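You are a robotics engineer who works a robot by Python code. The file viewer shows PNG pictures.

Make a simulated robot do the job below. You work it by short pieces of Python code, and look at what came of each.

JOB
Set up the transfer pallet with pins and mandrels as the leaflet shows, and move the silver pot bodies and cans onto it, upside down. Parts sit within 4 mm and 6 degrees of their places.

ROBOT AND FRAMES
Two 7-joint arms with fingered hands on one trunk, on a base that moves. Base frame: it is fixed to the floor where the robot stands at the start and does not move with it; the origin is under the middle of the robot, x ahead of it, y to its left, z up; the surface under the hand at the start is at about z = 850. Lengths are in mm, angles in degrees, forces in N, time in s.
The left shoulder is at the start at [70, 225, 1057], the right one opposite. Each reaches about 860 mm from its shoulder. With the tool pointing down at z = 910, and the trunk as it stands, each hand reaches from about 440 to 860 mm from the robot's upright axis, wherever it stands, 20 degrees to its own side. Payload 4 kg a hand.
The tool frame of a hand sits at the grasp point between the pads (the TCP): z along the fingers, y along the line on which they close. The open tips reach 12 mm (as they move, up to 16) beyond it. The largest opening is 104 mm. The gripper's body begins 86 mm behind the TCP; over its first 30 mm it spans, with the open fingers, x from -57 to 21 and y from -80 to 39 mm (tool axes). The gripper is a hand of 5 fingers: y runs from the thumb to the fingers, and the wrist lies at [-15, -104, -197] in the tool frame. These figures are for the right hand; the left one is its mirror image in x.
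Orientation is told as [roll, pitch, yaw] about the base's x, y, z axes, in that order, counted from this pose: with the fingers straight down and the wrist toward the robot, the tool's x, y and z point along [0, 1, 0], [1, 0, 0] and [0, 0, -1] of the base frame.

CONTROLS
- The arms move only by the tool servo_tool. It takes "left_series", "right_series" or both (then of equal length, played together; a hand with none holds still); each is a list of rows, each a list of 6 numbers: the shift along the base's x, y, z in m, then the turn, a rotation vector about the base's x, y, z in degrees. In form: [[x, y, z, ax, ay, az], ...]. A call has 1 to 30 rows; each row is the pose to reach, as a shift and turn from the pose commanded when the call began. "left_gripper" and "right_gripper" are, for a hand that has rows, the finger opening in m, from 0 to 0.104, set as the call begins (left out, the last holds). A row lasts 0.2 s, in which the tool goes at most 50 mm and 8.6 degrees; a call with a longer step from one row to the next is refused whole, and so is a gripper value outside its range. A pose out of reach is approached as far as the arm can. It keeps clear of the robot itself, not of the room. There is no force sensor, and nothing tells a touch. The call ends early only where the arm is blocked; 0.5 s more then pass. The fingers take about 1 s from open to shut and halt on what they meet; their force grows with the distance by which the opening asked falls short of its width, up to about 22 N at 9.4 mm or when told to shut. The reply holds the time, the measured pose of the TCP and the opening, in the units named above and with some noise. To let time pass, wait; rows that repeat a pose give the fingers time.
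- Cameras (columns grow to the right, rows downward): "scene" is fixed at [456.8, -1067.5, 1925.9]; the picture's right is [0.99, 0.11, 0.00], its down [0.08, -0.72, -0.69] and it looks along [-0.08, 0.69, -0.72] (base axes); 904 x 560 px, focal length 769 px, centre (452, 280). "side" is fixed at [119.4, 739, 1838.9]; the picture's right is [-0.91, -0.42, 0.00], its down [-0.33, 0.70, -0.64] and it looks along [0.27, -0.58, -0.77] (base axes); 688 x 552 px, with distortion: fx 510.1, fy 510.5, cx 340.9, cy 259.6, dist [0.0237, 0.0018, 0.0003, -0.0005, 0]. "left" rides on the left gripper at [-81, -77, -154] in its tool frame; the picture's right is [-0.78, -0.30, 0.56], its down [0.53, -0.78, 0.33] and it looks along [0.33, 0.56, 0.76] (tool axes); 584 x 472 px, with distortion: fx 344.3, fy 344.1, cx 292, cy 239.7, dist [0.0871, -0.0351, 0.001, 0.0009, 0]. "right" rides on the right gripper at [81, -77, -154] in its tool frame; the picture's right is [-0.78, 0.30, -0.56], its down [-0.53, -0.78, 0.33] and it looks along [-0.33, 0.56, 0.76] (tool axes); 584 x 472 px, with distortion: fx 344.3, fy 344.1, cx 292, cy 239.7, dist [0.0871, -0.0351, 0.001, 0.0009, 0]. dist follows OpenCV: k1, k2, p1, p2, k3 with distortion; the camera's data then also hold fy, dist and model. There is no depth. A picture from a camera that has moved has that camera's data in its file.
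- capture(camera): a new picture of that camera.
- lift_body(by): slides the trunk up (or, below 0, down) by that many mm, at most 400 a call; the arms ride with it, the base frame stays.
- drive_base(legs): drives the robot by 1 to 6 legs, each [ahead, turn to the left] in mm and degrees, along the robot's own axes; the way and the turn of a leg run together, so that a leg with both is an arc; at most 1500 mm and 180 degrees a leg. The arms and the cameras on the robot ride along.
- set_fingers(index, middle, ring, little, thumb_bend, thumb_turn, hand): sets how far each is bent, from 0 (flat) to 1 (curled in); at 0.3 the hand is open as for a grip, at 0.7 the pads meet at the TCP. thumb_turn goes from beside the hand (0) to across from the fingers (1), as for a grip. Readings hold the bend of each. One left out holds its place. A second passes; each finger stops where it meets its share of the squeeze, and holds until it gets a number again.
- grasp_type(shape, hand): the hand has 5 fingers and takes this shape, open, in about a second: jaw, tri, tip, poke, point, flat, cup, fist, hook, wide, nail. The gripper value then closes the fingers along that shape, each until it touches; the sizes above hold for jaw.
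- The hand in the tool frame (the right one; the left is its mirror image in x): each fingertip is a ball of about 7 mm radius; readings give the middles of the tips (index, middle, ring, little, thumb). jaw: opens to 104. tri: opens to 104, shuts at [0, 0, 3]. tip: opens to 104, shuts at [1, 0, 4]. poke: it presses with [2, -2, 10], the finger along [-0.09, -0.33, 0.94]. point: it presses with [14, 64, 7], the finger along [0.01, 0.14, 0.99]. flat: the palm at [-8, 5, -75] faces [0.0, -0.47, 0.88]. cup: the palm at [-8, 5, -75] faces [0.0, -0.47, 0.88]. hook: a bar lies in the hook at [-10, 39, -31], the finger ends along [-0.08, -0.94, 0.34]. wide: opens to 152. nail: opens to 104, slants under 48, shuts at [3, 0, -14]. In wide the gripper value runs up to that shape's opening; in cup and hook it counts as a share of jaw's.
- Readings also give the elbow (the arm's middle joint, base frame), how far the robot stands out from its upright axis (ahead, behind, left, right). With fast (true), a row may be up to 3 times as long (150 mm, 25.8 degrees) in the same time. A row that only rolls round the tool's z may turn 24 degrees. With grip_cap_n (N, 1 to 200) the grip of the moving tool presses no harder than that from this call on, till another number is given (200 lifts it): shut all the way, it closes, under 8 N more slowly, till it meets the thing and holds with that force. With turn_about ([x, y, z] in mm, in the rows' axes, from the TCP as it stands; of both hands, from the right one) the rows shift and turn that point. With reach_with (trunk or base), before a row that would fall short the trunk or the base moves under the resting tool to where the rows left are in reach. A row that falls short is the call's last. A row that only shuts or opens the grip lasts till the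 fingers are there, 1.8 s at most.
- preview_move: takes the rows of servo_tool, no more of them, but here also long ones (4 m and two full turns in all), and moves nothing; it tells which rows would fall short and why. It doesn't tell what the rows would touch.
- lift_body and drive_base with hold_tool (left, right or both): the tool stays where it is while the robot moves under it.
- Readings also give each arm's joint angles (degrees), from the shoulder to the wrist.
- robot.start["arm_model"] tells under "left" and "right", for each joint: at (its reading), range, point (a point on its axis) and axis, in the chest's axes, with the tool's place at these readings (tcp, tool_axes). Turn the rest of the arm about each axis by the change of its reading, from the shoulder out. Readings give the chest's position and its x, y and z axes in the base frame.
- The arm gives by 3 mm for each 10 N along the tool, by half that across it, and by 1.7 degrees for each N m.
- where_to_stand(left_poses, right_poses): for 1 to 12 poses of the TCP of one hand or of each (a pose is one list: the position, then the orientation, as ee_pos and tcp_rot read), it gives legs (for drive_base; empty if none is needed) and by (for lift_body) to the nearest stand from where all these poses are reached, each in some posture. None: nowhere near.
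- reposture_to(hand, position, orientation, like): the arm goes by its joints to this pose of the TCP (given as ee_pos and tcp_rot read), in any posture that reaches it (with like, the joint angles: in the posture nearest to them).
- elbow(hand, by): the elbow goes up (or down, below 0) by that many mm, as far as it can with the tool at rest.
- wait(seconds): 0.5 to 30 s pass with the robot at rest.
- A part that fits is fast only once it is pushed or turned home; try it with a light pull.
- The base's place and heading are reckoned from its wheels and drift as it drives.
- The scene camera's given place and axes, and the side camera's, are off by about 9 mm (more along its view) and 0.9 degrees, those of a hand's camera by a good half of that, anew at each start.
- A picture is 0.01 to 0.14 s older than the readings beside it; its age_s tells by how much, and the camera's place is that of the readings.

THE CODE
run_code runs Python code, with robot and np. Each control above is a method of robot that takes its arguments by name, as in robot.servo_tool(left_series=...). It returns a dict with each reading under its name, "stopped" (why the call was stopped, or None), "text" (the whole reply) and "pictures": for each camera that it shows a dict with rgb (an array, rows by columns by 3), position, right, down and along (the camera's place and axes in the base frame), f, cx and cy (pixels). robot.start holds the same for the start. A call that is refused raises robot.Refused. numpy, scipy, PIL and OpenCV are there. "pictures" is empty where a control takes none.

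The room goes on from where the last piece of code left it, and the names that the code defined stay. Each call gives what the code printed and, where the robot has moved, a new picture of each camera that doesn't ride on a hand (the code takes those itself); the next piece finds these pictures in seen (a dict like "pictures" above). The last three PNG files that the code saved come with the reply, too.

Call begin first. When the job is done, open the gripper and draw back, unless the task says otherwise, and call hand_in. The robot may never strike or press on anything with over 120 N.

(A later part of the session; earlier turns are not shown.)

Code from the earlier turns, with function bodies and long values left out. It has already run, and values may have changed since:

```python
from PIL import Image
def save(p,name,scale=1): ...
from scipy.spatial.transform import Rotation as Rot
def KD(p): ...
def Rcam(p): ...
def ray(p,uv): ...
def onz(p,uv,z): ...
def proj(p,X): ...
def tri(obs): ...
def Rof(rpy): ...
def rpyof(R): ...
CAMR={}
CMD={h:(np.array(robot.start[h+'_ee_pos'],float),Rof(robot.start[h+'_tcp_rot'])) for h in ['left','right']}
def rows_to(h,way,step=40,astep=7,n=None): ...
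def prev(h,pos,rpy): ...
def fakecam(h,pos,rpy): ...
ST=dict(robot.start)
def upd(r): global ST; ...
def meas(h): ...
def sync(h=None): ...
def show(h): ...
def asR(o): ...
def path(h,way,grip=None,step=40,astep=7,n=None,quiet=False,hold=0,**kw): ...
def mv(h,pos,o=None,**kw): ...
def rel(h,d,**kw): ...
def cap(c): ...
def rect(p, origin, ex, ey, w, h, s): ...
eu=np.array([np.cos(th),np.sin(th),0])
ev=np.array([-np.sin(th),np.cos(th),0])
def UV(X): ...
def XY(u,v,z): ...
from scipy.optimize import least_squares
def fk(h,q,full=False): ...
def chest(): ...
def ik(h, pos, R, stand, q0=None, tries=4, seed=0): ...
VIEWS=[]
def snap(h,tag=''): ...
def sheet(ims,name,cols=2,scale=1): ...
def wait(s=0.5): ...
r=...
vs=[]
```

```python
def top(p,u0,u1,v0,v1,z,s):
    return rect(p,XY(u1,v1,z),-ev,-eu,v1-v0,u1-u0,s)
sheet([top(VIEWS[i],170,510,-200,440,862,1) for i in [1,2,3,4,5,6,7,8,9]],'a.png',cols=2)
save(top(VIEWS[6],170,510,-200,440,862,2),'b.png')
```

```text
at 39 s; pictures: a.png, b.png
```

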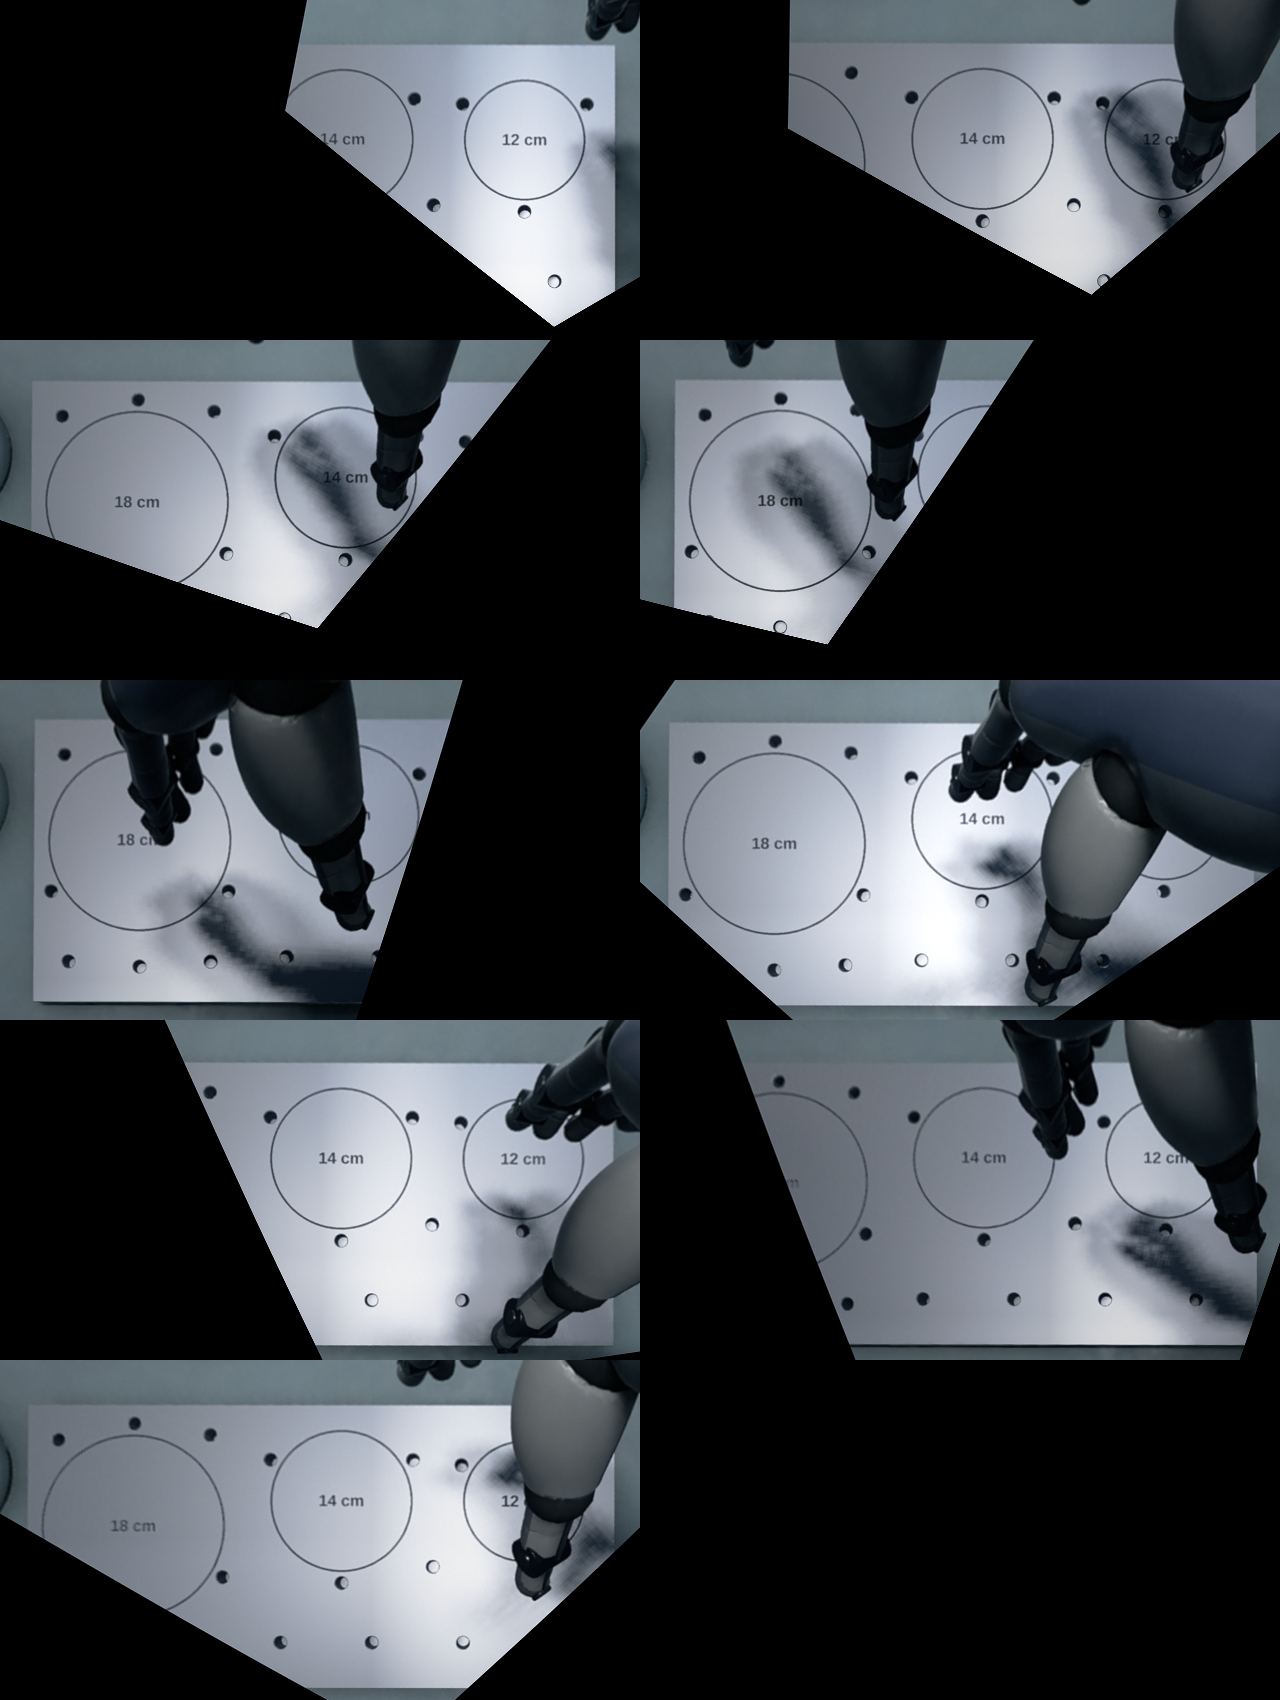

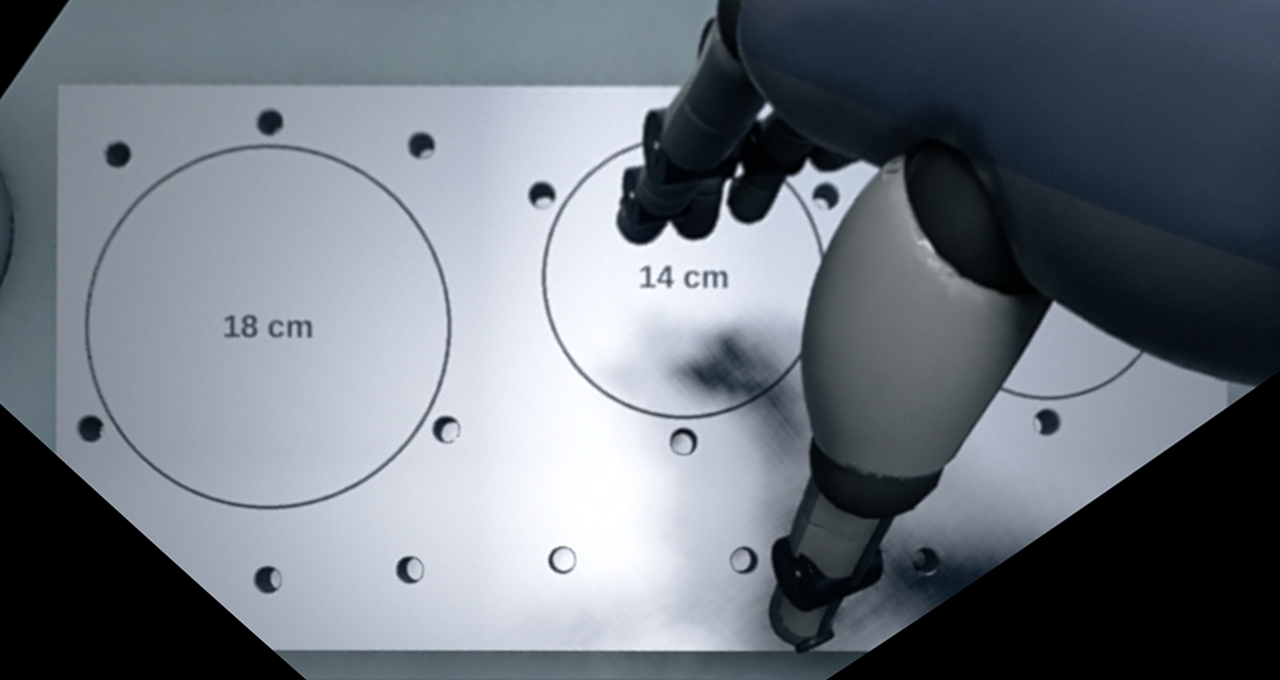

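```python
from scipy.ndimage import map_coordinates, gaussian_filter
px={'R1':(270,122),'R2':(91,428),'R3':(446,429),'Y1':(541,195),'Y2':(825,196),'Y3':(683,441),'B1':(922,206),'B2':(1171,207),'B3':(1046,422),
 'M1':(562,560),'M2':(743,560),'M3':(925,561),'M4':(1107,561),'d1':(118,154),'d2':(421,145),'d3':(865,410),'d4':(127,568),'d5':(267,579),'d6':(410,569)}
H0={k:XY(510-b/2,440-a/2,862) for k,(a,b) in px.items()}
def gray(p):
    if 'g' not in p: p['g']=p['rgb'].astype(float).mean(2)
    return p['g']
def samp(p,X,img=None):
    uv=proj(p,X.reshape(-1,3));g=gray(p) if img is None else img
    v=map_coordinates(g,[uv[:,1],uv[:,0]],order=1,cval=np.nan)
    return v.reshape(X.shape[:-1])
def findhole(p,X,r=6.4,search=7):
    uv=proj(p,X)
    if (X-p['position'])@p['along']<50 or not(8<uv[0]<p['rgb'].shape[1]-8 and 8<uv[1]<p['rgb'].shape[0]-8): return None
    a=np.linspace(0,2*np.pi,48,endpoint=False);dirs=np.c_[np.cos(a),np.sin(a),0*a]
    s=4;W=search+r+4
    gx,gy=np.meshgrid(np.arange(-W,W,1/s),np.arange(-W,W,1/s))
    P=samp(p,X+np.stack([gx,gy,0*gx],-1))
    if np.isnan(P).mean()>.3: return None
    P=np.log(np.nan_to_num(P,nan=20)+10)
    cs=np.arange(-search,search+.1,.5);cx,cy=np.meshgrid(cs,cs)
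    def ring(rr): return map_coordinates(P,[(cy[...,None]+dirs[:,1]*rr+W)*s,(cx[...,None]+dirs[:,0]*rr+W)*s],order=1)
    sc=np.clip(ring(r+1.0)-ring(r-.7),-.3,.5).mean(-1)
    i=np.unravel_index(sc.argmax(),sc.shape);c=X+np.array([cx[i],cy[i],0]);score=sc.max()
    if score<.15: return None
    rs=np.arange(r-2,r+2.01,.1)
    for it in range(2):
        V=samp(p,c+dirs[:,None,:]*rs[None,:,None])
        if np.isnan(V).any(): return None
        G=np.gradient(gaussian_filter(V,(0,2)),axis=1);j=G.argmax(1);w=G.max(1)
        ok=(j>1)&(j<len(rs)-2)&(w>.35*np.percentile(w,80))
        if ok.sum()<24: return None
        Gp=np.clip(G-.6*w[:,None],0,None);rr=(Gp*rs).sum(1)/(Gp.sum(1)+1e-9)
        E=(c+dirs*rr[:,None])[ok][:,:2]
        o=least_squares(lambda t:np.r_[np.linalg.norm(E-t[:2],axis=1)-t[2],2*(t[2]-r)],[c[0],c[1],r],loss='soft_l1',f_scale=.2)
        c=np.array([o.x[0],o.x[1],X[2]])
    out=samp(p,c+dirs*(r+2))
    if np.nanmin(out)<55: return None
    return dict(X=c,uv=proj(p,c),r=o.x[2],rms=np.sqrt(np.mean(o.fun**2)),n=ok.sum(),score=score)
OBS=[]
for i,p in enumerate(VIEWS):
    s=''
    for k,X in H0.items():
        d=findhole(p,X)
        if d and d['rms']<.35: OBS.append((i,k,d['uv']));s+=f" {k}:{d['X'][0]-X[0]:.1f},{d['X'][1]-X[1]:.1f}(r{d['r']:.1f},{d['rms']:.2f})"
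    print(i,s)
```

```text
0  B2:1.6,0.7(r6.7,0.15)
1  Y2:-1.0,-1.3(r6.3,0.23) B1:-0.9,-1.0(r6.4,0.21) B3:-0.7,-0.8(r6.9,0.19) M4:-0.5,-0.4(r6.9,0.16) d3:0.0,-0.8(r6.8,0.21)
2  Y1:0.1,-0.8(r6.4,0.30) Y2:-0.1,-1.2(r6.7,0.14) Y3:-0.3,-0.5(r7.0,0.19) B1:-0.3,-1.3(r6.7,0.15) d2:-0.1,-0.5(r6.2,0.24) d3:0.0,-0.9(r6.9,0.18)
3  R1:0.5,-3.2(r6.2,0.24) R3:0.4,-3.1(r7.0,0.20) Y1:0.7,-3.8(r6.7,0.19) Y3:0.1,-3.6(r6.9,0.18) d1:0.4,-3.1(r6.1,0.20)
4  R1:1.1,-5.9(r6.3,0.26) R2:0.9,-6.3(r6.9,0.23) R3:1.0,-5.8(r6.9,0.20) d1:0.8,-6.0(r6.3,0.24)
5  R3:1.9,-5.9(r6.8,0.19) Y2:2.4,-7.0(r6.3,0.30) M1:2.0,-5.8(r6.9,0.26) d1:1.3,-5.8(r6.1,0.20) d2:1.9,-5.9(r6.3,0.14) d4:1.6,-5.4(r6.7,0.24) d5:1.6,-6.4(r6.9,0.24) d6:1.5,-5.8(r7.0,0.20)
6  R1:0.0,0.2(r6.3,0.24) R3:-0.3,-0.1(r6.9,0.22) Y1:-0.2,-0.3(r6.6,0.17) Y2:-0.1,-0.1(r6.6,0.14) Y3:-0.3,0.1(r7.0,0.22) M1:0.2,-0.2(r7.0,0.22) M2:0.0,-0.0(r6.9,0.21) d1:-0.2,0.1(r6.2,0.23) d2:-0.2,-0.1(r6.5,0.21) d5:-0.2,-0.4(r6.8,0.19) d6:-0.2,0.0(r6.9,0.21)
7  Y1:0.7,0.3(r6.5,0.17) Y2:0.7,0.4(r6.6,0.16) Y3:0.3,0.5(r6.9,0.20) B1:0.4,0.5(r6.7,0.19) B3:0.6,0.6(r6.7,0.24) M2:0.4,0.2(r7.0,0.18) M3:0.9,0.6(r6.9,0.21) d2:0.6,0.6(r6.4,0.25) d3:0.8,0.7(r6.9,0.20)
8  R1:-1.4,-3.4(r5.8,0.30) R3:0.2,-2.5(r6.1,0.21) Y1:-0.2,-3.1(r6.0,0.19) Y3:0.5,-2.5(r6.5,0.18) B1:0.5,-2.7(r6.3,0.23) B3:0.8,-2.8(r6.8,0.22) M2:0.5,-2.4(r6.8,0.23) M3:0.6,-2.5(r6.9,0.20) d2:-0.8,-3.2(r5.9,0.33) d3:1.2,-2.4(r6.7,0.19) d6:0.5,-2.2(r6.2,0.22)
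9  R1:-1.9,1.2(r6.1,0.25) R3:-1.8,1.2(r6.5,0.33) Y1:-1.7,0.7(r6.5,0.20) Y2:-1.8,0.4(r6.8,0.19) Y3:-1.8,0.7(r6.8,0.20) B1:-2.0,0.5(r6.9,0.23) M1:-1.6,1.2(r6.7,0.21) M2:-1.9,0.5(r6.9,0.20) M3:-1.5,0.4(r6.9,0.18) d1:-2.1,1.4(r6.1,0.24) d3:-1.3,0.3(r7.0,0.21)
at 39 s; pictures: none, as the robot has not moved
```

```python
def corr(p,x):
    Rc=Rcam(p);R2=Rc@Rot.from_rotvec(x[3:6],degrees=True).as_matrix()
    q=dict(p);q['position']=np.array(p['position'])+Rc@x[:3];q['right'],q['down'],q['along']=R2.T
    return q
keys=list(H0)
def bundle(OBS,perview=False):
    vi=sorted(set(o[0] for o in OBS))
    def unpack(x):
        Hs={k:np.r_[x[9+2*j:11+2*j],0] for j,k in enumerate(keys)}
        for k in Hs: Hs[k][2]=x[6]+x[7]*(Hs[k][0]-350)/1000+x[8]*Hs[k][1]/1000
        return Hs
    n0=9+2*len(keys)
    def f(x):
        Hs=unpack(x);res=[]
        for m,i in enumerate(vi):
            q=corr(VIEWS[i],x[:6])
            if perview: q=corr(q,x[n0+6*m:n0+6*m+6])
            ob=[o for o in OBS if o[0]==i]
            res.append((proj(q,np.array([Hs[o[1]] for o in ob]))-np.array([o[2] for o in ob])).ravel()/.35)
        res.append(x[:3]/4);res.append(x[3:6]/.5);res.append(x[7:9]/2)
        res.append(np.concatenate([x[9+2*j:11+2*j]-H0[k][:2] for j,k in enumerate(keys)])/50)
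        if perview: res.append((x[n0:].reshape(-1,6)/[.3,.3,.3,.05,.05,.05]).ravel())
        return np.concatenate(res)
    x0=np.r_[np.zeros(6),862,0,0,np.concatenate([H0[k][:2] for k in keys]),np.zeros(6*len(vi) if perview else 0)]
    o=least_squares(f,x0,loss='soft_l1')
    cov=np.linalg.inv(o.jac.T@o.jac)
    print('x',np.round(o.x[:9],2).tolist(),'sd',np.round(np.sqrt(np.diag(cov))[:9],2).tolist(),'rms px',np.sqrt(np.mean(o.fun[:2*len(OBS)]**2))*.35)
    if perview: print(np.round(o.x[n0:].reshape(-1,6),2).tolist())
    return o.x[:6],unpack(o.x)
xr,HS=bundle(OBS)
xr2,HS2=bundle(OBS,True)
for k in keys: print(k,HS[k],HS2[k],UV(HS2[k]))
for n in 'RYB':
    c=np.mean([HS2[n+str(i)] for i in (1,2,3)],0);print(n,c,[round(np.linalg.norm(HS2[n+str(i)]-c),2) for i in (1,2,3)])
print([np.round(np.linalg.norm(HS2['M%d'%i]-HS2['M%d'%(i+1)]),2) for i in (1,2,3)])
# tcp offset from camera
for p in VIEWS:
    Rt=Rcam(p)@CAMR['right'].T
    print(Rt.T@(p['position']-p['tcp'][0]), Rt.T@(p['position']-p['cmd'][0]), Rot.from_matrix(Rt.T@p['tcp'][1]).as_rotvec(degrees=True).round(2).tolist())
```

```text
x [3.09, -1.04, -2.01, 0.23, 0.21, 0.39, 869.72, 0.03, 8.8] sd [0.63, 0.48, 0.51, 0.06, 0.07, 0.04, 0.6, 1.56, 2.45] rms px 0.430271589410509
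x [1.73, -2.2, -1.5, 0.04, 0.31, 0.3, 868.84, 1.26, 1.59] sd [0.86, 0.78, 1.19, 0.09, 0.09, 0.08, 1.31, 1.86, 2.04] rms px 0.11710552219539373
[[-0.0, 0.0, -0.0, -0.0, -0.0, -0.0], [-0.16, -0.44, -0.18, 0.08, -0.04, 0.01], [0.24, 0.18, 0.41, -0.03, 0.06, -0.02], [0.06, 0.11, 0.22, -0.02, 0.01, -0.01], [-0.06, -0.11, -0.02, 0.02, -0.01, -0.0], [-0.25, -0.02, 0.06, 0.0, -0.06, 0.03], [0.37, 0.2, -0.26, -0.03, 0.04, -0.01], [-0.07, 0.07, -0.38, -0.01, -0.03, -0.0], [-0.1, -0.05, 0.03, 0.02, 0.0, 0.02], [0.09, -0.08, 0.08, 0.01, 0.03, -0.0]]
R1 [515.6 166.2 871.2] [516.  166.4 869.3] [451.2 300.6 869.3]
R2 [394.2 291.4 872.3] [394.9 292.6 869.4] [300.3 389.1 869.4]
R3 [345.9 124.7 870.8] [346.  124.9 869. ] [298.9 214.4 869. ]
Y1 [444.4  47.3 870.1] [444.3  47.3 869. ] [414.7 166.4 869. ]
Y2 [405.4 -88.  868.9] [404.9 -87.7 868.8] [413.5  25.8 868.8]
Y3 [307.6  13.8 869.8] [307.6  13.8 868.8] [292.2  97.1 868.8]
B1 [ 387.1 -133.   868.5] [ 386.7 -132.4  868.7] [408.1 -22.1 868.7]
B2 [ 355.4 -251.9  867.5] [ 354.5 -251.6  868.4] [ 409.6 -145.5  868.4]
B3 [ 267.2 -162.5  868.3] [ 267.  -161.6  868.5] [300.9 -82.8 868.5]
M1 [268.6  87.8 870.5] [268.2  87.8 868.9] [234.1 157.5 868.9]
M2 [243.1   1.2 869.7] [242.9   1.5 868.7] [233.4  67.6 868.7]
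M3 [217.9 -85.3 869. ] [217.7 -84.8 868.5] [232.6 -22.4 868.5]
M4 [ 191.9 -172.5  868.2] [ 192.5 -171.2  868.4] [ 231.8 -112.3  868.4]
d1 [521.  242.5 871.9] [521.4 242.8 869.4] [435.6 375.6 869.4]
d2 [484.4  97.7 870.6] [484.3  97.6 869.2] [439.5 225.8 869.2]
d3 [298.  -77.6 869. ] [297.9 -77.1 868.6] [307.7   6.9 868.6]
d4 [323.9 294.5 872.3] [323.6 295.5 869.3] [230.9 372.4 869.3]
d5 [299.6 229.1 871.7] [299.2 229.7 869.1] [225.4 302.5 869.1]
d6 [284.7 160.8 871.1] [284.3 161.2 869. ] [229.7 232.5 869. ]
R [418.9 194.6 869.2] [np.float64(101.08), np.float64(100.91), np.float64(100.93)]
Y [385.6  -8.9 868.9] [np.float64(81.22), np.float64(81.17), np.float64(81.25)]
B [ 336.  -181.9  868.5] [np.float64(70.79), np.float64(72.1), np.float64(71.98)]
[np.float64(89.95), np.float64(89.95), np.float64(89.91)]
[  80.7  -77.  -155.7] [  81.1  -76.6 -154.6] [0.1, 0.08, -0.07]
[  79.9  -77.6 -153.2] [  80.8  -77.1 -153.5] [0.08, -0.01, -0.17]
[  80.6  -77.  -153.5] [  81.4  -78.  -153.5] [0.59, -0.04, -0.1]
[  81.6  -75.1 -154.7] [  81.3  -77.9 -155.1] [0.27, -0.1, -0.16]
[  80.4  -77.  -153.8] [  81.8  -76.3 -153.7] [0.39, -0.08, -0.18]
[  80.2  -75.5 -155.1] [  81.1  -76.2 -154.4] [0.26, 0.11, 0.06]
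[  81.1  -75.7 -153.5] [  81.3  -76.6 -153.4] [0.1, -0.01, -0.06]
[  81.4  -77.7 -153.5] [  81.2  -77.  -153.2] [0.24, -0.03, -0.21]
[  80.4  -76.6 -154.1] [  80.9  -76.9 -154.2] [0.21, 0.17, -0.09]
[  80.5  -77.8 -153.8] [  81.4  -77.7 -153.7] [0.03, -0.15, -0.19]
at 39 s; pictures: none, as the robot has not moved
```

```python
vs=[]
for pos,o in [((220,-330,1030),(20,10,-16)),((200,-430,1000),(20,10,-16)),((150,-440,980),(0,0,-16)),((310,-480,1000),(15,10,-16)),((200,-400,1000),(10,10,-50)),((130,-460,980),(10,0,15))]:
    mv('right',pos,o);wait(1);vs.append(snap('right'))
    print(len(VIEWS)-1,ST['right_joint angles'])
sheet(vs,'a.png')
```

```text
right t 40.9 pos [ 218.7 -329.  1029.9] rot [ 20.1   9.9 -16.3] gap 103.5 err [-1.3  1.  -0.1] elbow [-179.9 -403.1 1276.7] chest [-199.7  141.6 1204.8]
10 [39.5, 106.5, -46.8, 109.9, 105.6, -47.8, 28.6]
right t 43.1 pos [ 200.3 -427.9 1001.8] rot [ 20.1   9.9 -16.2] gap 103.5 err [0.3 2.1 1.8] elbow [-180.3 -408.1 1266.1] chest [-199.9  141.7 1204.8]
11 [43.4, 106.0, -58.1, 92.8, 120.1, -48.0, 3.2]
right t 45.3 pos [ 149.4 -439.6  979.9] rot [ -0.1   0.1 -15.8] gap 103.5 err [-0.6  0.4 -0.1] elbow [-217.  -371.5 1338.8] chest [-199.7  141.8 1204.8]
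12 [34.5, 120.7, -64.2, 113.2, 91.1, -22.5, 21.1]
right t 47.8 pos [ 311.3 -479.7  999.6] rot [ 15.2  10.1 -16. ] gap 103.5 err [ 1.3  0.3 -0.4] elbow [ -56.  -399.8 1154.9] chest [-199.4  142.1 1206.3]
13 [48.0, 75.6, -33.0, 63.2, 88.3, -72.8, 1.5]
right t 50.3 pos [ 198.9 -400.9  999.5] rot [  9.9   9.8 -49.9] gap 103.5 err [-1.1 -0.9 -0.5] elbow [-180.4 -396.3 1295.9] chest [-198.8  141.8 1205.3]
14 [32.0, 110.2, -46.1, 113.3, 77.8, -52.1, 72.9]
right t 53.8 pos [ 129.7 -459.3  979.4] rot [ 9.8 -0.1 15.1] gap 103.5 err [-0.3  0.7 -0.6] elbow [-226.9 -398.  1245.7] chest [-199.   142.2 1205.3]
15 [65.4, 111.0, -82.2, 89.4, 135.2, -54.4, -50.8]
at 55 s; pictures: scene, side, a.png
```

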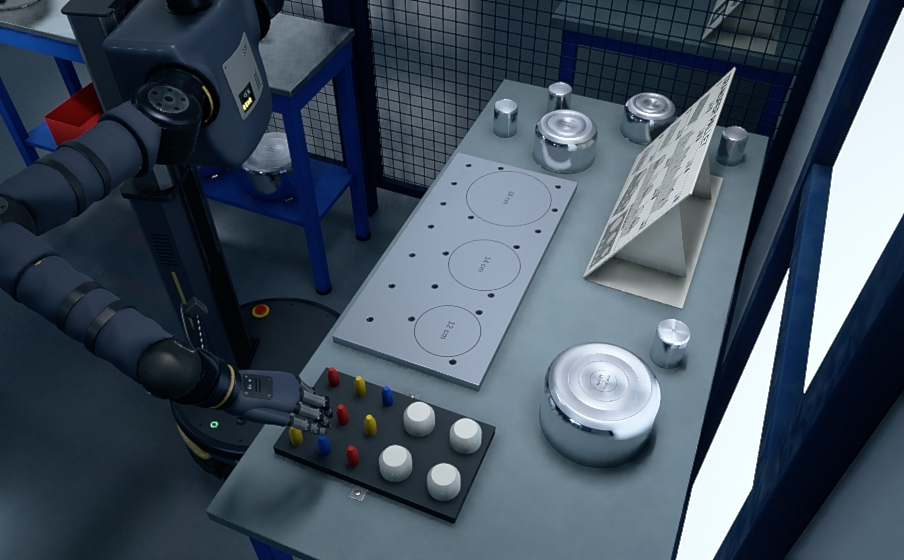

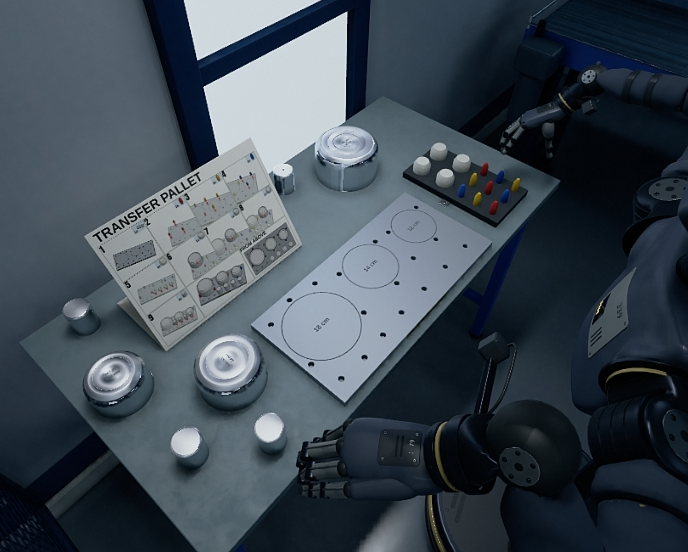

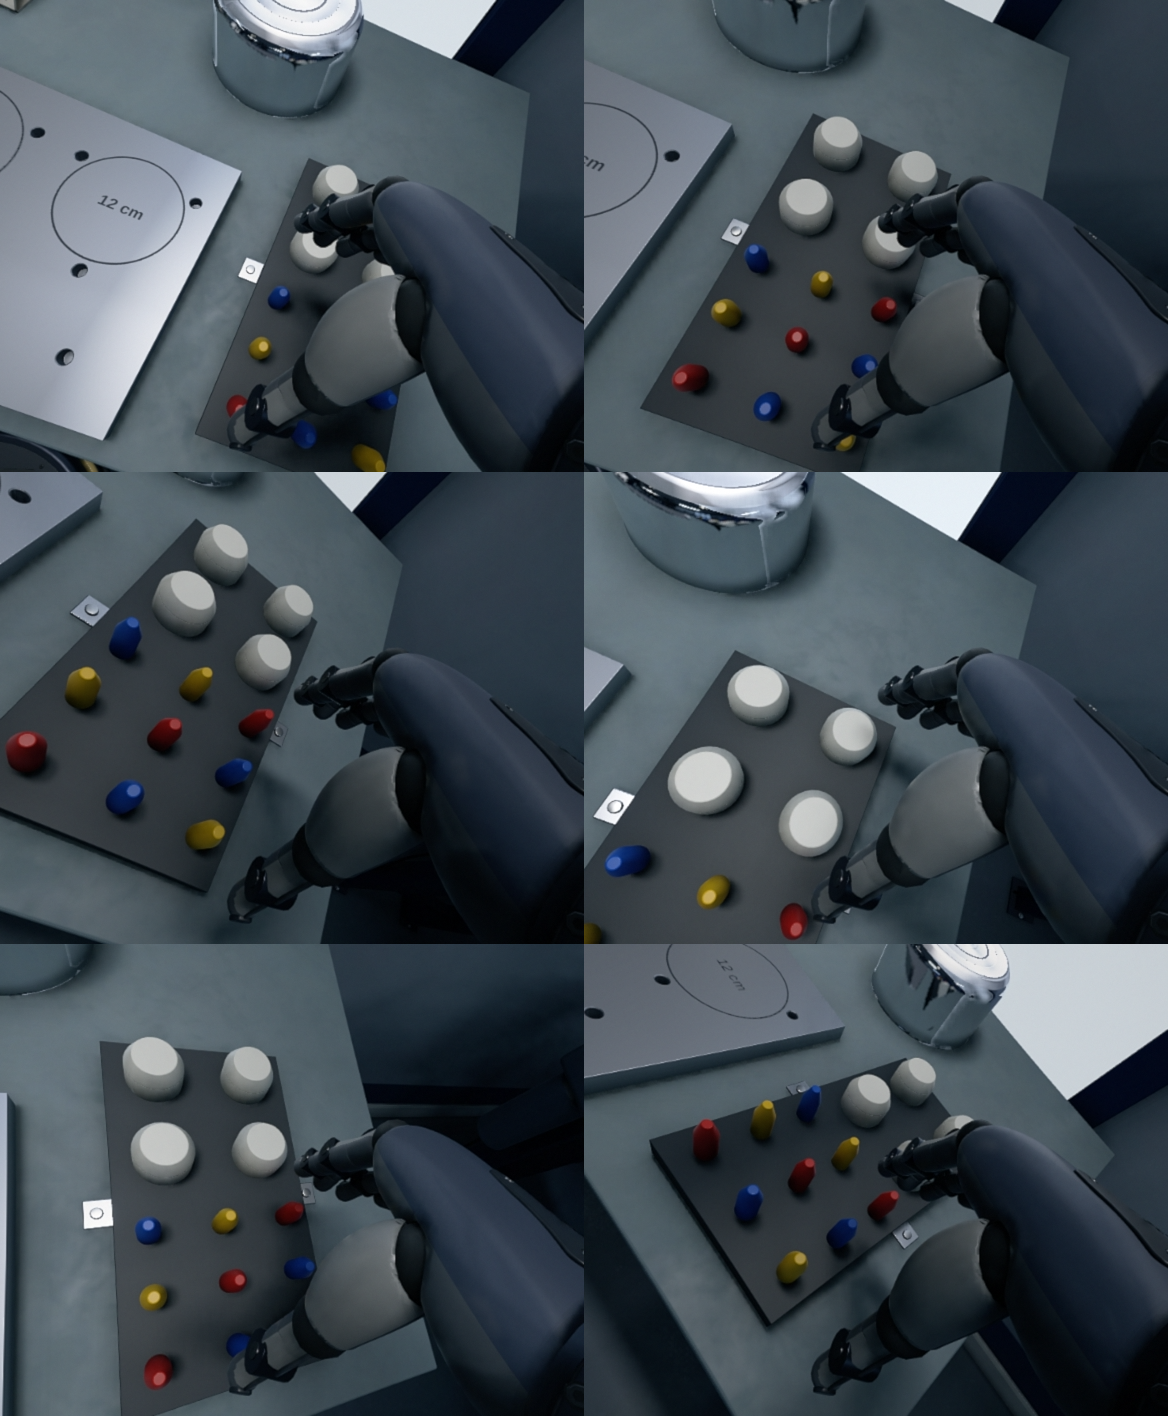

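```python
XC={'right':xr2.copy(),'left':np.zeros(6)}
def cv(p): return corr(p,XC[p['hand']])
t12={'p00':(27,268),'p10':(88,201),'p20':(133,150),'p01':(134,318),'p11':(175,251),'p21':(207,200),'p02':(218,359),'p12':(245,293),'p22':(268,242)}
t15={'p00':(706,1125),'p10':(767,1106),'p20':(816,1089),'p01':(754,1189),'p11':(809,1163),'p21':(854,1141),'p02':(799,1256),'p12':(852,1222),'p22':(894,1195)}
T0={}
for k in t12:
    X,e=tri([(cv(VIEWS[12]),t12[k]),(cv(VIEWS[15]),(t15[k][0]-584,t15[k][1]-944))]);T0[k]=X;print(k,X,UV(X),e)
m13={'m00':(704,778),'m10':(758,690),'m01':(813,824),'m11':(852,731)}
m14={'m00':(161,1146),'m10':(152,1055),'m01':(265,1143),'m11':(251,1064)}
for k in m13:
    X,e=tri([(cv(VIEWS[13]),(m13[k][0]-584,m13[k][1]-472)),(cv(VIEWS[14]),(m14[k][0],m14[k][1]-944))]);T0[k]=X;print(k,X,UV(X),e)
for a,b in [((651,1140),(640,408)),((908,1058),(813,114))]:
    print('tray corner',tri([(cv(VIEWS[15]),(a[0]-584,a[1]-944)),(cv(VIEWS[11]),(b[0]-584,b[1]))]))
def crop(p,box,name,s=4):
    im=Image.fromarray(p['rgb']).crop(box);im=im.resize((int(im.width*s),int(im.height*s)),Image.BICUBIC)
    if name: im.save(name)
    return np.array(im)
crop(VIEWS[15],(60,100,380,390),'a.png',4)
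crop(VIEWS[12],(0,40,330,400),'b.png',3)
```

```text
p00 [ 161.3 -317.9  904.1] [ 241.8 -261.9  904.1] [array([-2.1,  1.5]), array([ 1.7, -0.3])]
p10 [ 210.6 -332.3  903.7] [ 293.2 -262.3  903.7] [array([-1.8,  1.4]), array([ 1.6, -0.5])]
p20 [ 258.7 -346.5  905.9] [ 343.3 -263.   905.9] [array([-1.1,  1. ]), array([ 1. , -0.5])]
p01 [ 144.7 -376.7  906.4] [ 241.8 -323.   906.4] [array([-0.7,  0.6]), array([ 0.7, -0.2])]
p11 [ 193.8 -390.5  904.4] [ 292.8 -322.9  904.4] [array([-1.2,  1.1]), array([ 1.3, -0.5])]
p21 [ 241.3 -404.5  906.2] [ 342.3 -323.5  906.2] [array([-0.9,  0.9]), array([ 1. , -0.5])]
p02 [ 127.5 -433.2  908.2] [ 240.6 -382.1  908.2] [array([-0.9,  1.1]), array([ 1.2, -0.5])]
p12 [ 177.2 -448.2  904.1] [ 292.6 -383.   904.1] [array([-0.5,  0.5]), array([ 0.6, -0.2])]
p22 [ 225.4 -463.   904.1] [ 343.  -384.1  904.1] [array([-0.4,  0.4]), array([ 0.4, -0.2])]
m00 [ 314.4 -379.3  897.9] [ 405.8 -279.3  897.9] [array([-1.4, -2.8]), array([2.5, 1.7])]
m10 [ 387.9 -401.8  906.2] [ 482.7 -281.   906.2] [array([-1.8, -3.7]), array([3.4, 3.1])]
m01 [ 288.9 -462.3  902.5] [ 403.8 -366.2  902.5] [array([-1.1, -2.3]), array([1.7, 1.1])]
m11 [ 365.9 -483.8  903.8] [ 483.8 -365.9  903.8] [array([-0.8, -1.6]), array([1.3, 1.1])]
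tray corner (array([ 139.6, -284.6,  864.1]), [array([-1.3, -0.7]), array([ 1.6, -0.5])])
tray corner (array([ 438.8, -374. ,  866.8]), [array([-1.4, -0.8]), array([ 1.9, -0.1])])
at 55 s; pictures: a.png, b.png
```

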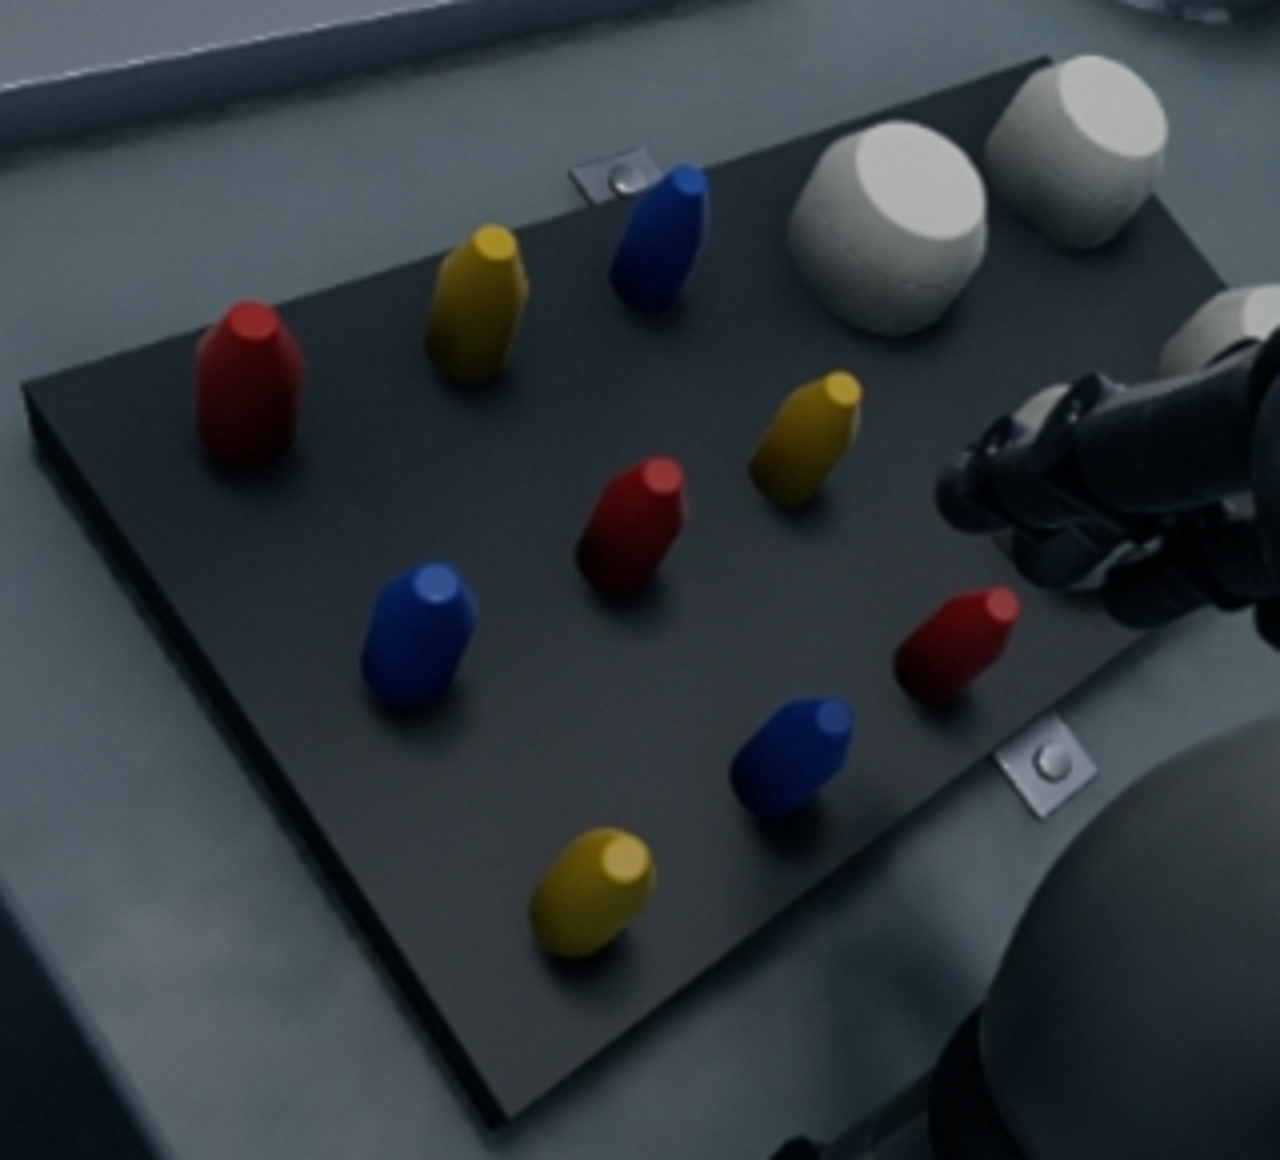

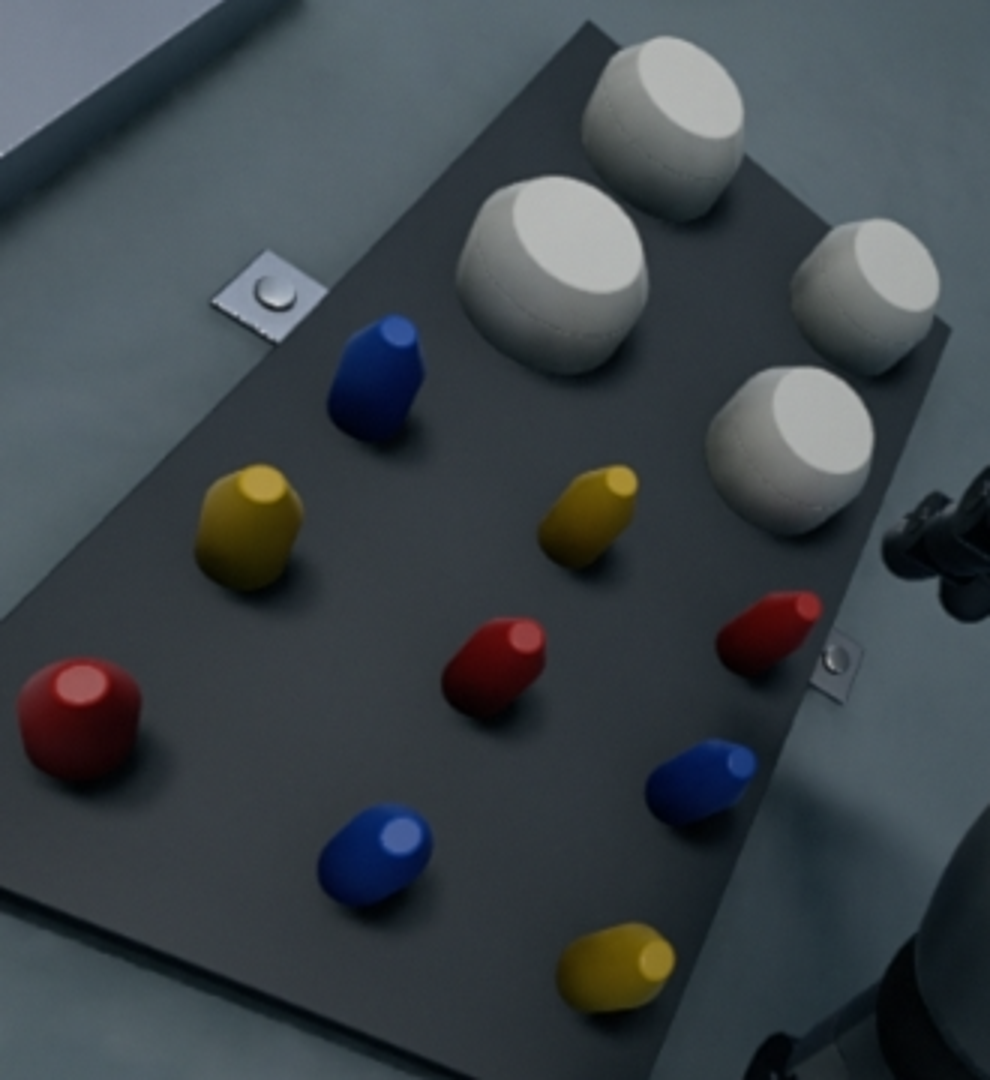

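```python
def finddisc(p,X,r,search=4,dr=1.2,img=None):
    uv=proj(p,X)
    if (X-p['position'])@p['along']<50 or not(8<uv[0]<p['rgb'].shape[1]-8 and 8<uv[1]<p['rgb'].shape[0]-8): return None
    a=np.linspace(0,2*np.pi,48,endpoint=False);dirs=np.c_[np.cos(a),np.sin(a),0*a]
    s=4;W=search+r+4
    gx,gy=np.meshgrid(np.arange(-W,W,1/s),np.arange(-W,W,1/s))
    P=samp(p,X+np.stack([gx,gy,0*gx],-1))
    if np.isnan(P).mean()>.3: return None
    P=np.log(np.nan_to_num(P,nan=20)+10)
    cs=np.arange(-search,search+.1,.4);cx,cy=np.meshgrid(cs,cs)
    def ring(rr): return map_coordinates(P,[(cy[...,None]+dirs[:,1]*rr+W)*s,(cx[...,None]+dirs[:,0]*rr+W)*s],order=1)
    sc=np.clip(ring(r-.7)-ring(r+.7),-.2,.15).mean(-1)
    i=np.unravel_index(sc.argmax(),sc.shape);c=X+np.array([cx[i],cy[i],0]);score=sc.max()
    if score<.07: return None
    rs=np.arange(r-dr,r+dr+.01,.1)
    for it in range(2):
        V=samp(p,c+dirs[:,None,:]*rs[None,:,None])
        if np.isnan(V).any(): return None
        G=-np.gradient(gaussian_filter(V,(0,1.5)),axis=1);j=G.argmax(1);w=G.max(1)
        ok=(j>1)&(j<len(rs)-2)&(w>.15*np.percentile(w,80))
        if ok.sum()<30: return None
        Gp=np.clip(G-.7*w[:,None],0,None);rr=(Gp*rs).sum(1)/(Gp.sum(1)+1e-9)
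        E=(c+dirs*rr[:,None])[ok][:,:2]
        o=least_squares(lambda t:np.r_[np.linalg.norm(E-t[:2],axis=1)-t[2],.5*(t[2]-r)],[c[0],c[1],r],loss='soft_l1',f_scale=.15)
        c=np.array([o.x[0],o.x[1],X[2]])
    return dict(X=c,uv=proj(p,c),r=o.x[2],rms=np.sqrt(np.mean(o.fun**2)),n=ok.sum(),score=score)
OB2=[]
for i in [0,1]+list(range(10,16)):
    p=cv(VIEWS[i]);s=''
    for k,X in T0.items():
        X=X.copy();X[2]=905 if k[0]=='p' else 902
        d=finddisc(p,X,3.7 if k[0]=='p' else 17,dr=1.2 if k[0]=='p' else 2)
        if d and d['rms']<.4: OB2.append((i,k,d['uv']));s+=f" {k}:{d['X'][0]-X[0]:.1f},{d['X'][1]-X[1]:.1f}(r{d['r']:.1f},{d['rms']:.2f})"
    print(i,s)
OBS=[]
for i,p in enumerate(VIEWS):
    p=cv(p);s=''
    for k,X in HS2.items():
        d=findhole(p,X,search=4)
        if d and d['rms']<.35: OBS.append((i,k,d['uv']));s+=f" {k}:{d['X'][0]-X[0]:.1f},{d['X'][1]-X[1]:.1f}"
    print(i,s)
```

```text
0  p00:-0.2,-2.7(r3.7,0.11) p10:-0.6,-2.6(r4.2,0.15) p20:0.2,-2.3(r3.8,0.15) p21:0.7,-3.3(r4.2,0.15) m00:2.0,-3.2(r18.3,0.17)
1  p10:-2.5,-3.1(r4.2,0.12) p21:-1.5,-3.2(r4.2,0.13) m01:0.5,-1.5(r18.1,0.19)
10  p00:-0.4,-1.4(r3.9,0.33) p10:-0.9,-0.8(r3.9,0.08) p20:-0.5,-0.7(r3.6,0.14) p01:-0.4,-0.7(r3.7,0.22) p12:-1.3,-1.3(r3.8,0.20) m10:4.8,-1.8(r18.1,0.16)
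11  p00:0.1,1.5(r3.5,0.07) p10:-0.4,1.9(r3.9,0.25) p20:0.3,1.9(r3.7,0.14) p01:-0.3,1.9(r3.6,0.05) p11:-0.7,1.6(r3.6,0.06) p21:0.7,1.3(r3.9,0.20) p12:-1.0,0.9(r3.6,0.11) p22:-0.5,1.4(r3.7,0.12) m00:1.8,-0.4(r18.2,0.21) m10:5.4,-0.4(r18.2,0.15) m11:3.4,-1.4(r18.2,0.19)
12  p00:0.9,-0.5(r3.5,0.05) p10:0.8,-0.2(r4.1,0.14) p20:1.6,-0.0(r3.8,0.21) p01:0.5,-0.2(r3.6,0.07) p11:0.2,-0.4(r3.6,0.15) p21:2.0,-0.7(r4.1,0.15) p02:0.8,-2.3(r4.1,0.13) p12:0.1,-1.4(r3.9,0.21) p22:0.9,-0.6(r3.9,0.25) m00:1.8,-1.8(r18.3,0.18) m10:5.6,-1.7(r18.2,0.16) m01:3.3,-1.8(r18.2,0.17) m11:3.7,-2.6(r18.2,0.20)
13  p20:-3.4,1.2(r3.6,0.07) p21:-2.9,0.9(r3.9,0.06) p22:-3.9,1.1(r3.7,0.07) m00:-1.0,-1.4(r18.0,0.11) m10:2.7,-1.2(r18.2,0.24) m01:0.5,-1.2(r18.0,0.12) m11:0.5,-2.0(r18.0,0.22)
14  p00:0.1,-0.0(r3.5,0.08) p10:-0.6,0.3(r3.8,0.05) p20:-0.1,0.5(r3.6,0.07) p01:0.3,-4.1(r3.8,0.37) p11:-0.8,0.2(r3.7,0.07) p21:0.4,0.0(r4.0,0.11) p12:-1.0,-0.2(r3.7,0.18) p22:-1.0,0.5(r3.7,0.40) m00:1.7,-1.3(r18.2,0.21) m10:5.2,-1.1(r18.1,0.16) m01:3.2,-0.9(r18.1,0.15) m11:3.1,-1.8(r18.1,0.20)
15  p00:-0.4,0.3(r3.6,0.26) p10:-0.6,0.9(r4.2,0.13) p20:-0.2,0.4(r3.7,0.37) p01:-0.7,1.0(r3.7,0.12) p11:-1.0,0.6(r3.8,0.22) p21:0.6,0.5(r4.2,0.13) p02:-0.4,-1.1(r4.0,0.16) p12:-1.8,-0.0(r3.4,0.17) p22:-0.7,0.5(r3.8,0.28) m00:-0.6,-1.8(r18.2,0.17) m10:2.9,-1.7(r18.1,0.21)
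0  B2:0.0,0.0
1  Y2:-0.9,-1.1 B1:-0.7,-0.9 B3:-0.6,-0.8 M4:-0.4,-0.7 d3:-0.4,-1.0
2  Y1:0.0,1.0 Y2:-0.1,0.7 Y3:-0.2,0.9 B1:-0.2,0.6 d2:0.1,1.1 d3:-0.4,0.8
3  R1:0.2,0.5 R3:-0.1,0.4 Y1:0.1,0.2 Y3:-0.1,0.3 d1:0.3,0.6
4  R1:0.0,-0.5 R2:-0.0,-0.3 R3:-0.1,-0.2 d1:-0.1,-0.5
5  R3:0.8,-0.4 Y2:1.1,-0.8 M1:0.6,-0.3 d1:0.8,-0.0 d2:1.1,-0.3 d4:0.5,-0.2 d5:0.5,-0.3 d6:0.4,-0.4
6  R1:0.2,0.8 R3:0.0,0.6 Y1:-0.1,0.9 Y2:0.1,1.0 Y3:0.1,1.1 M1:0.2,0.5 M2:0.4,1.2 d1:0.0,0.6 d2:0.0,0.8 d5:0.2,0.7 d6:0.3,0.6
7  Y1:0.1,-0.6 Y2:0.3,-0.3 Y3:0.2,-0.6 B1:0.3,-0.3 B3:0.3,-0.2 M2:0.2,-0.7 M3:0.5,-0.2 d2:0.1,-0.6 d3:0.2,-0.2
8  R1:-0.7,-0.3 R3:-0.1,-0.2 Y1:-0.2,-0.3 Y3:0.2,-0.3 B1:0.4,-0.2 B3:0.3,-0.4 M2:-0.0,-0.2 M3:-0.2,-0.3 d2:-0.4,-0.4 d3:0.3,-0.1 d6:0.0,-0.0
9  R1:-0.3,0.3 R3:-0.2,0.3 Y1:-0.3,0.4 Y2:-0.6,0.3 Y3:-0.2,0.2 B1:-0.6,0.3 M1:-0.4,0.4 M2:-0.4,0.2 M3:-0.3,0.1 d1:-0.3,0.4 d3:-0.4,0.0
10  Y2:1.5,-0.3 B1:1.8,-0.3 B2:-0.8,0.4 B3:1.4,-0.6 M4:1.3,-0.7
11  B2:0.0,2.1
12  B2:-0.6,0.4
13 
14 
15  B2:-3.4,-0.3 B3:-1.1,-1.2
at 55 s; pictures: none, as the robot has not moved
```

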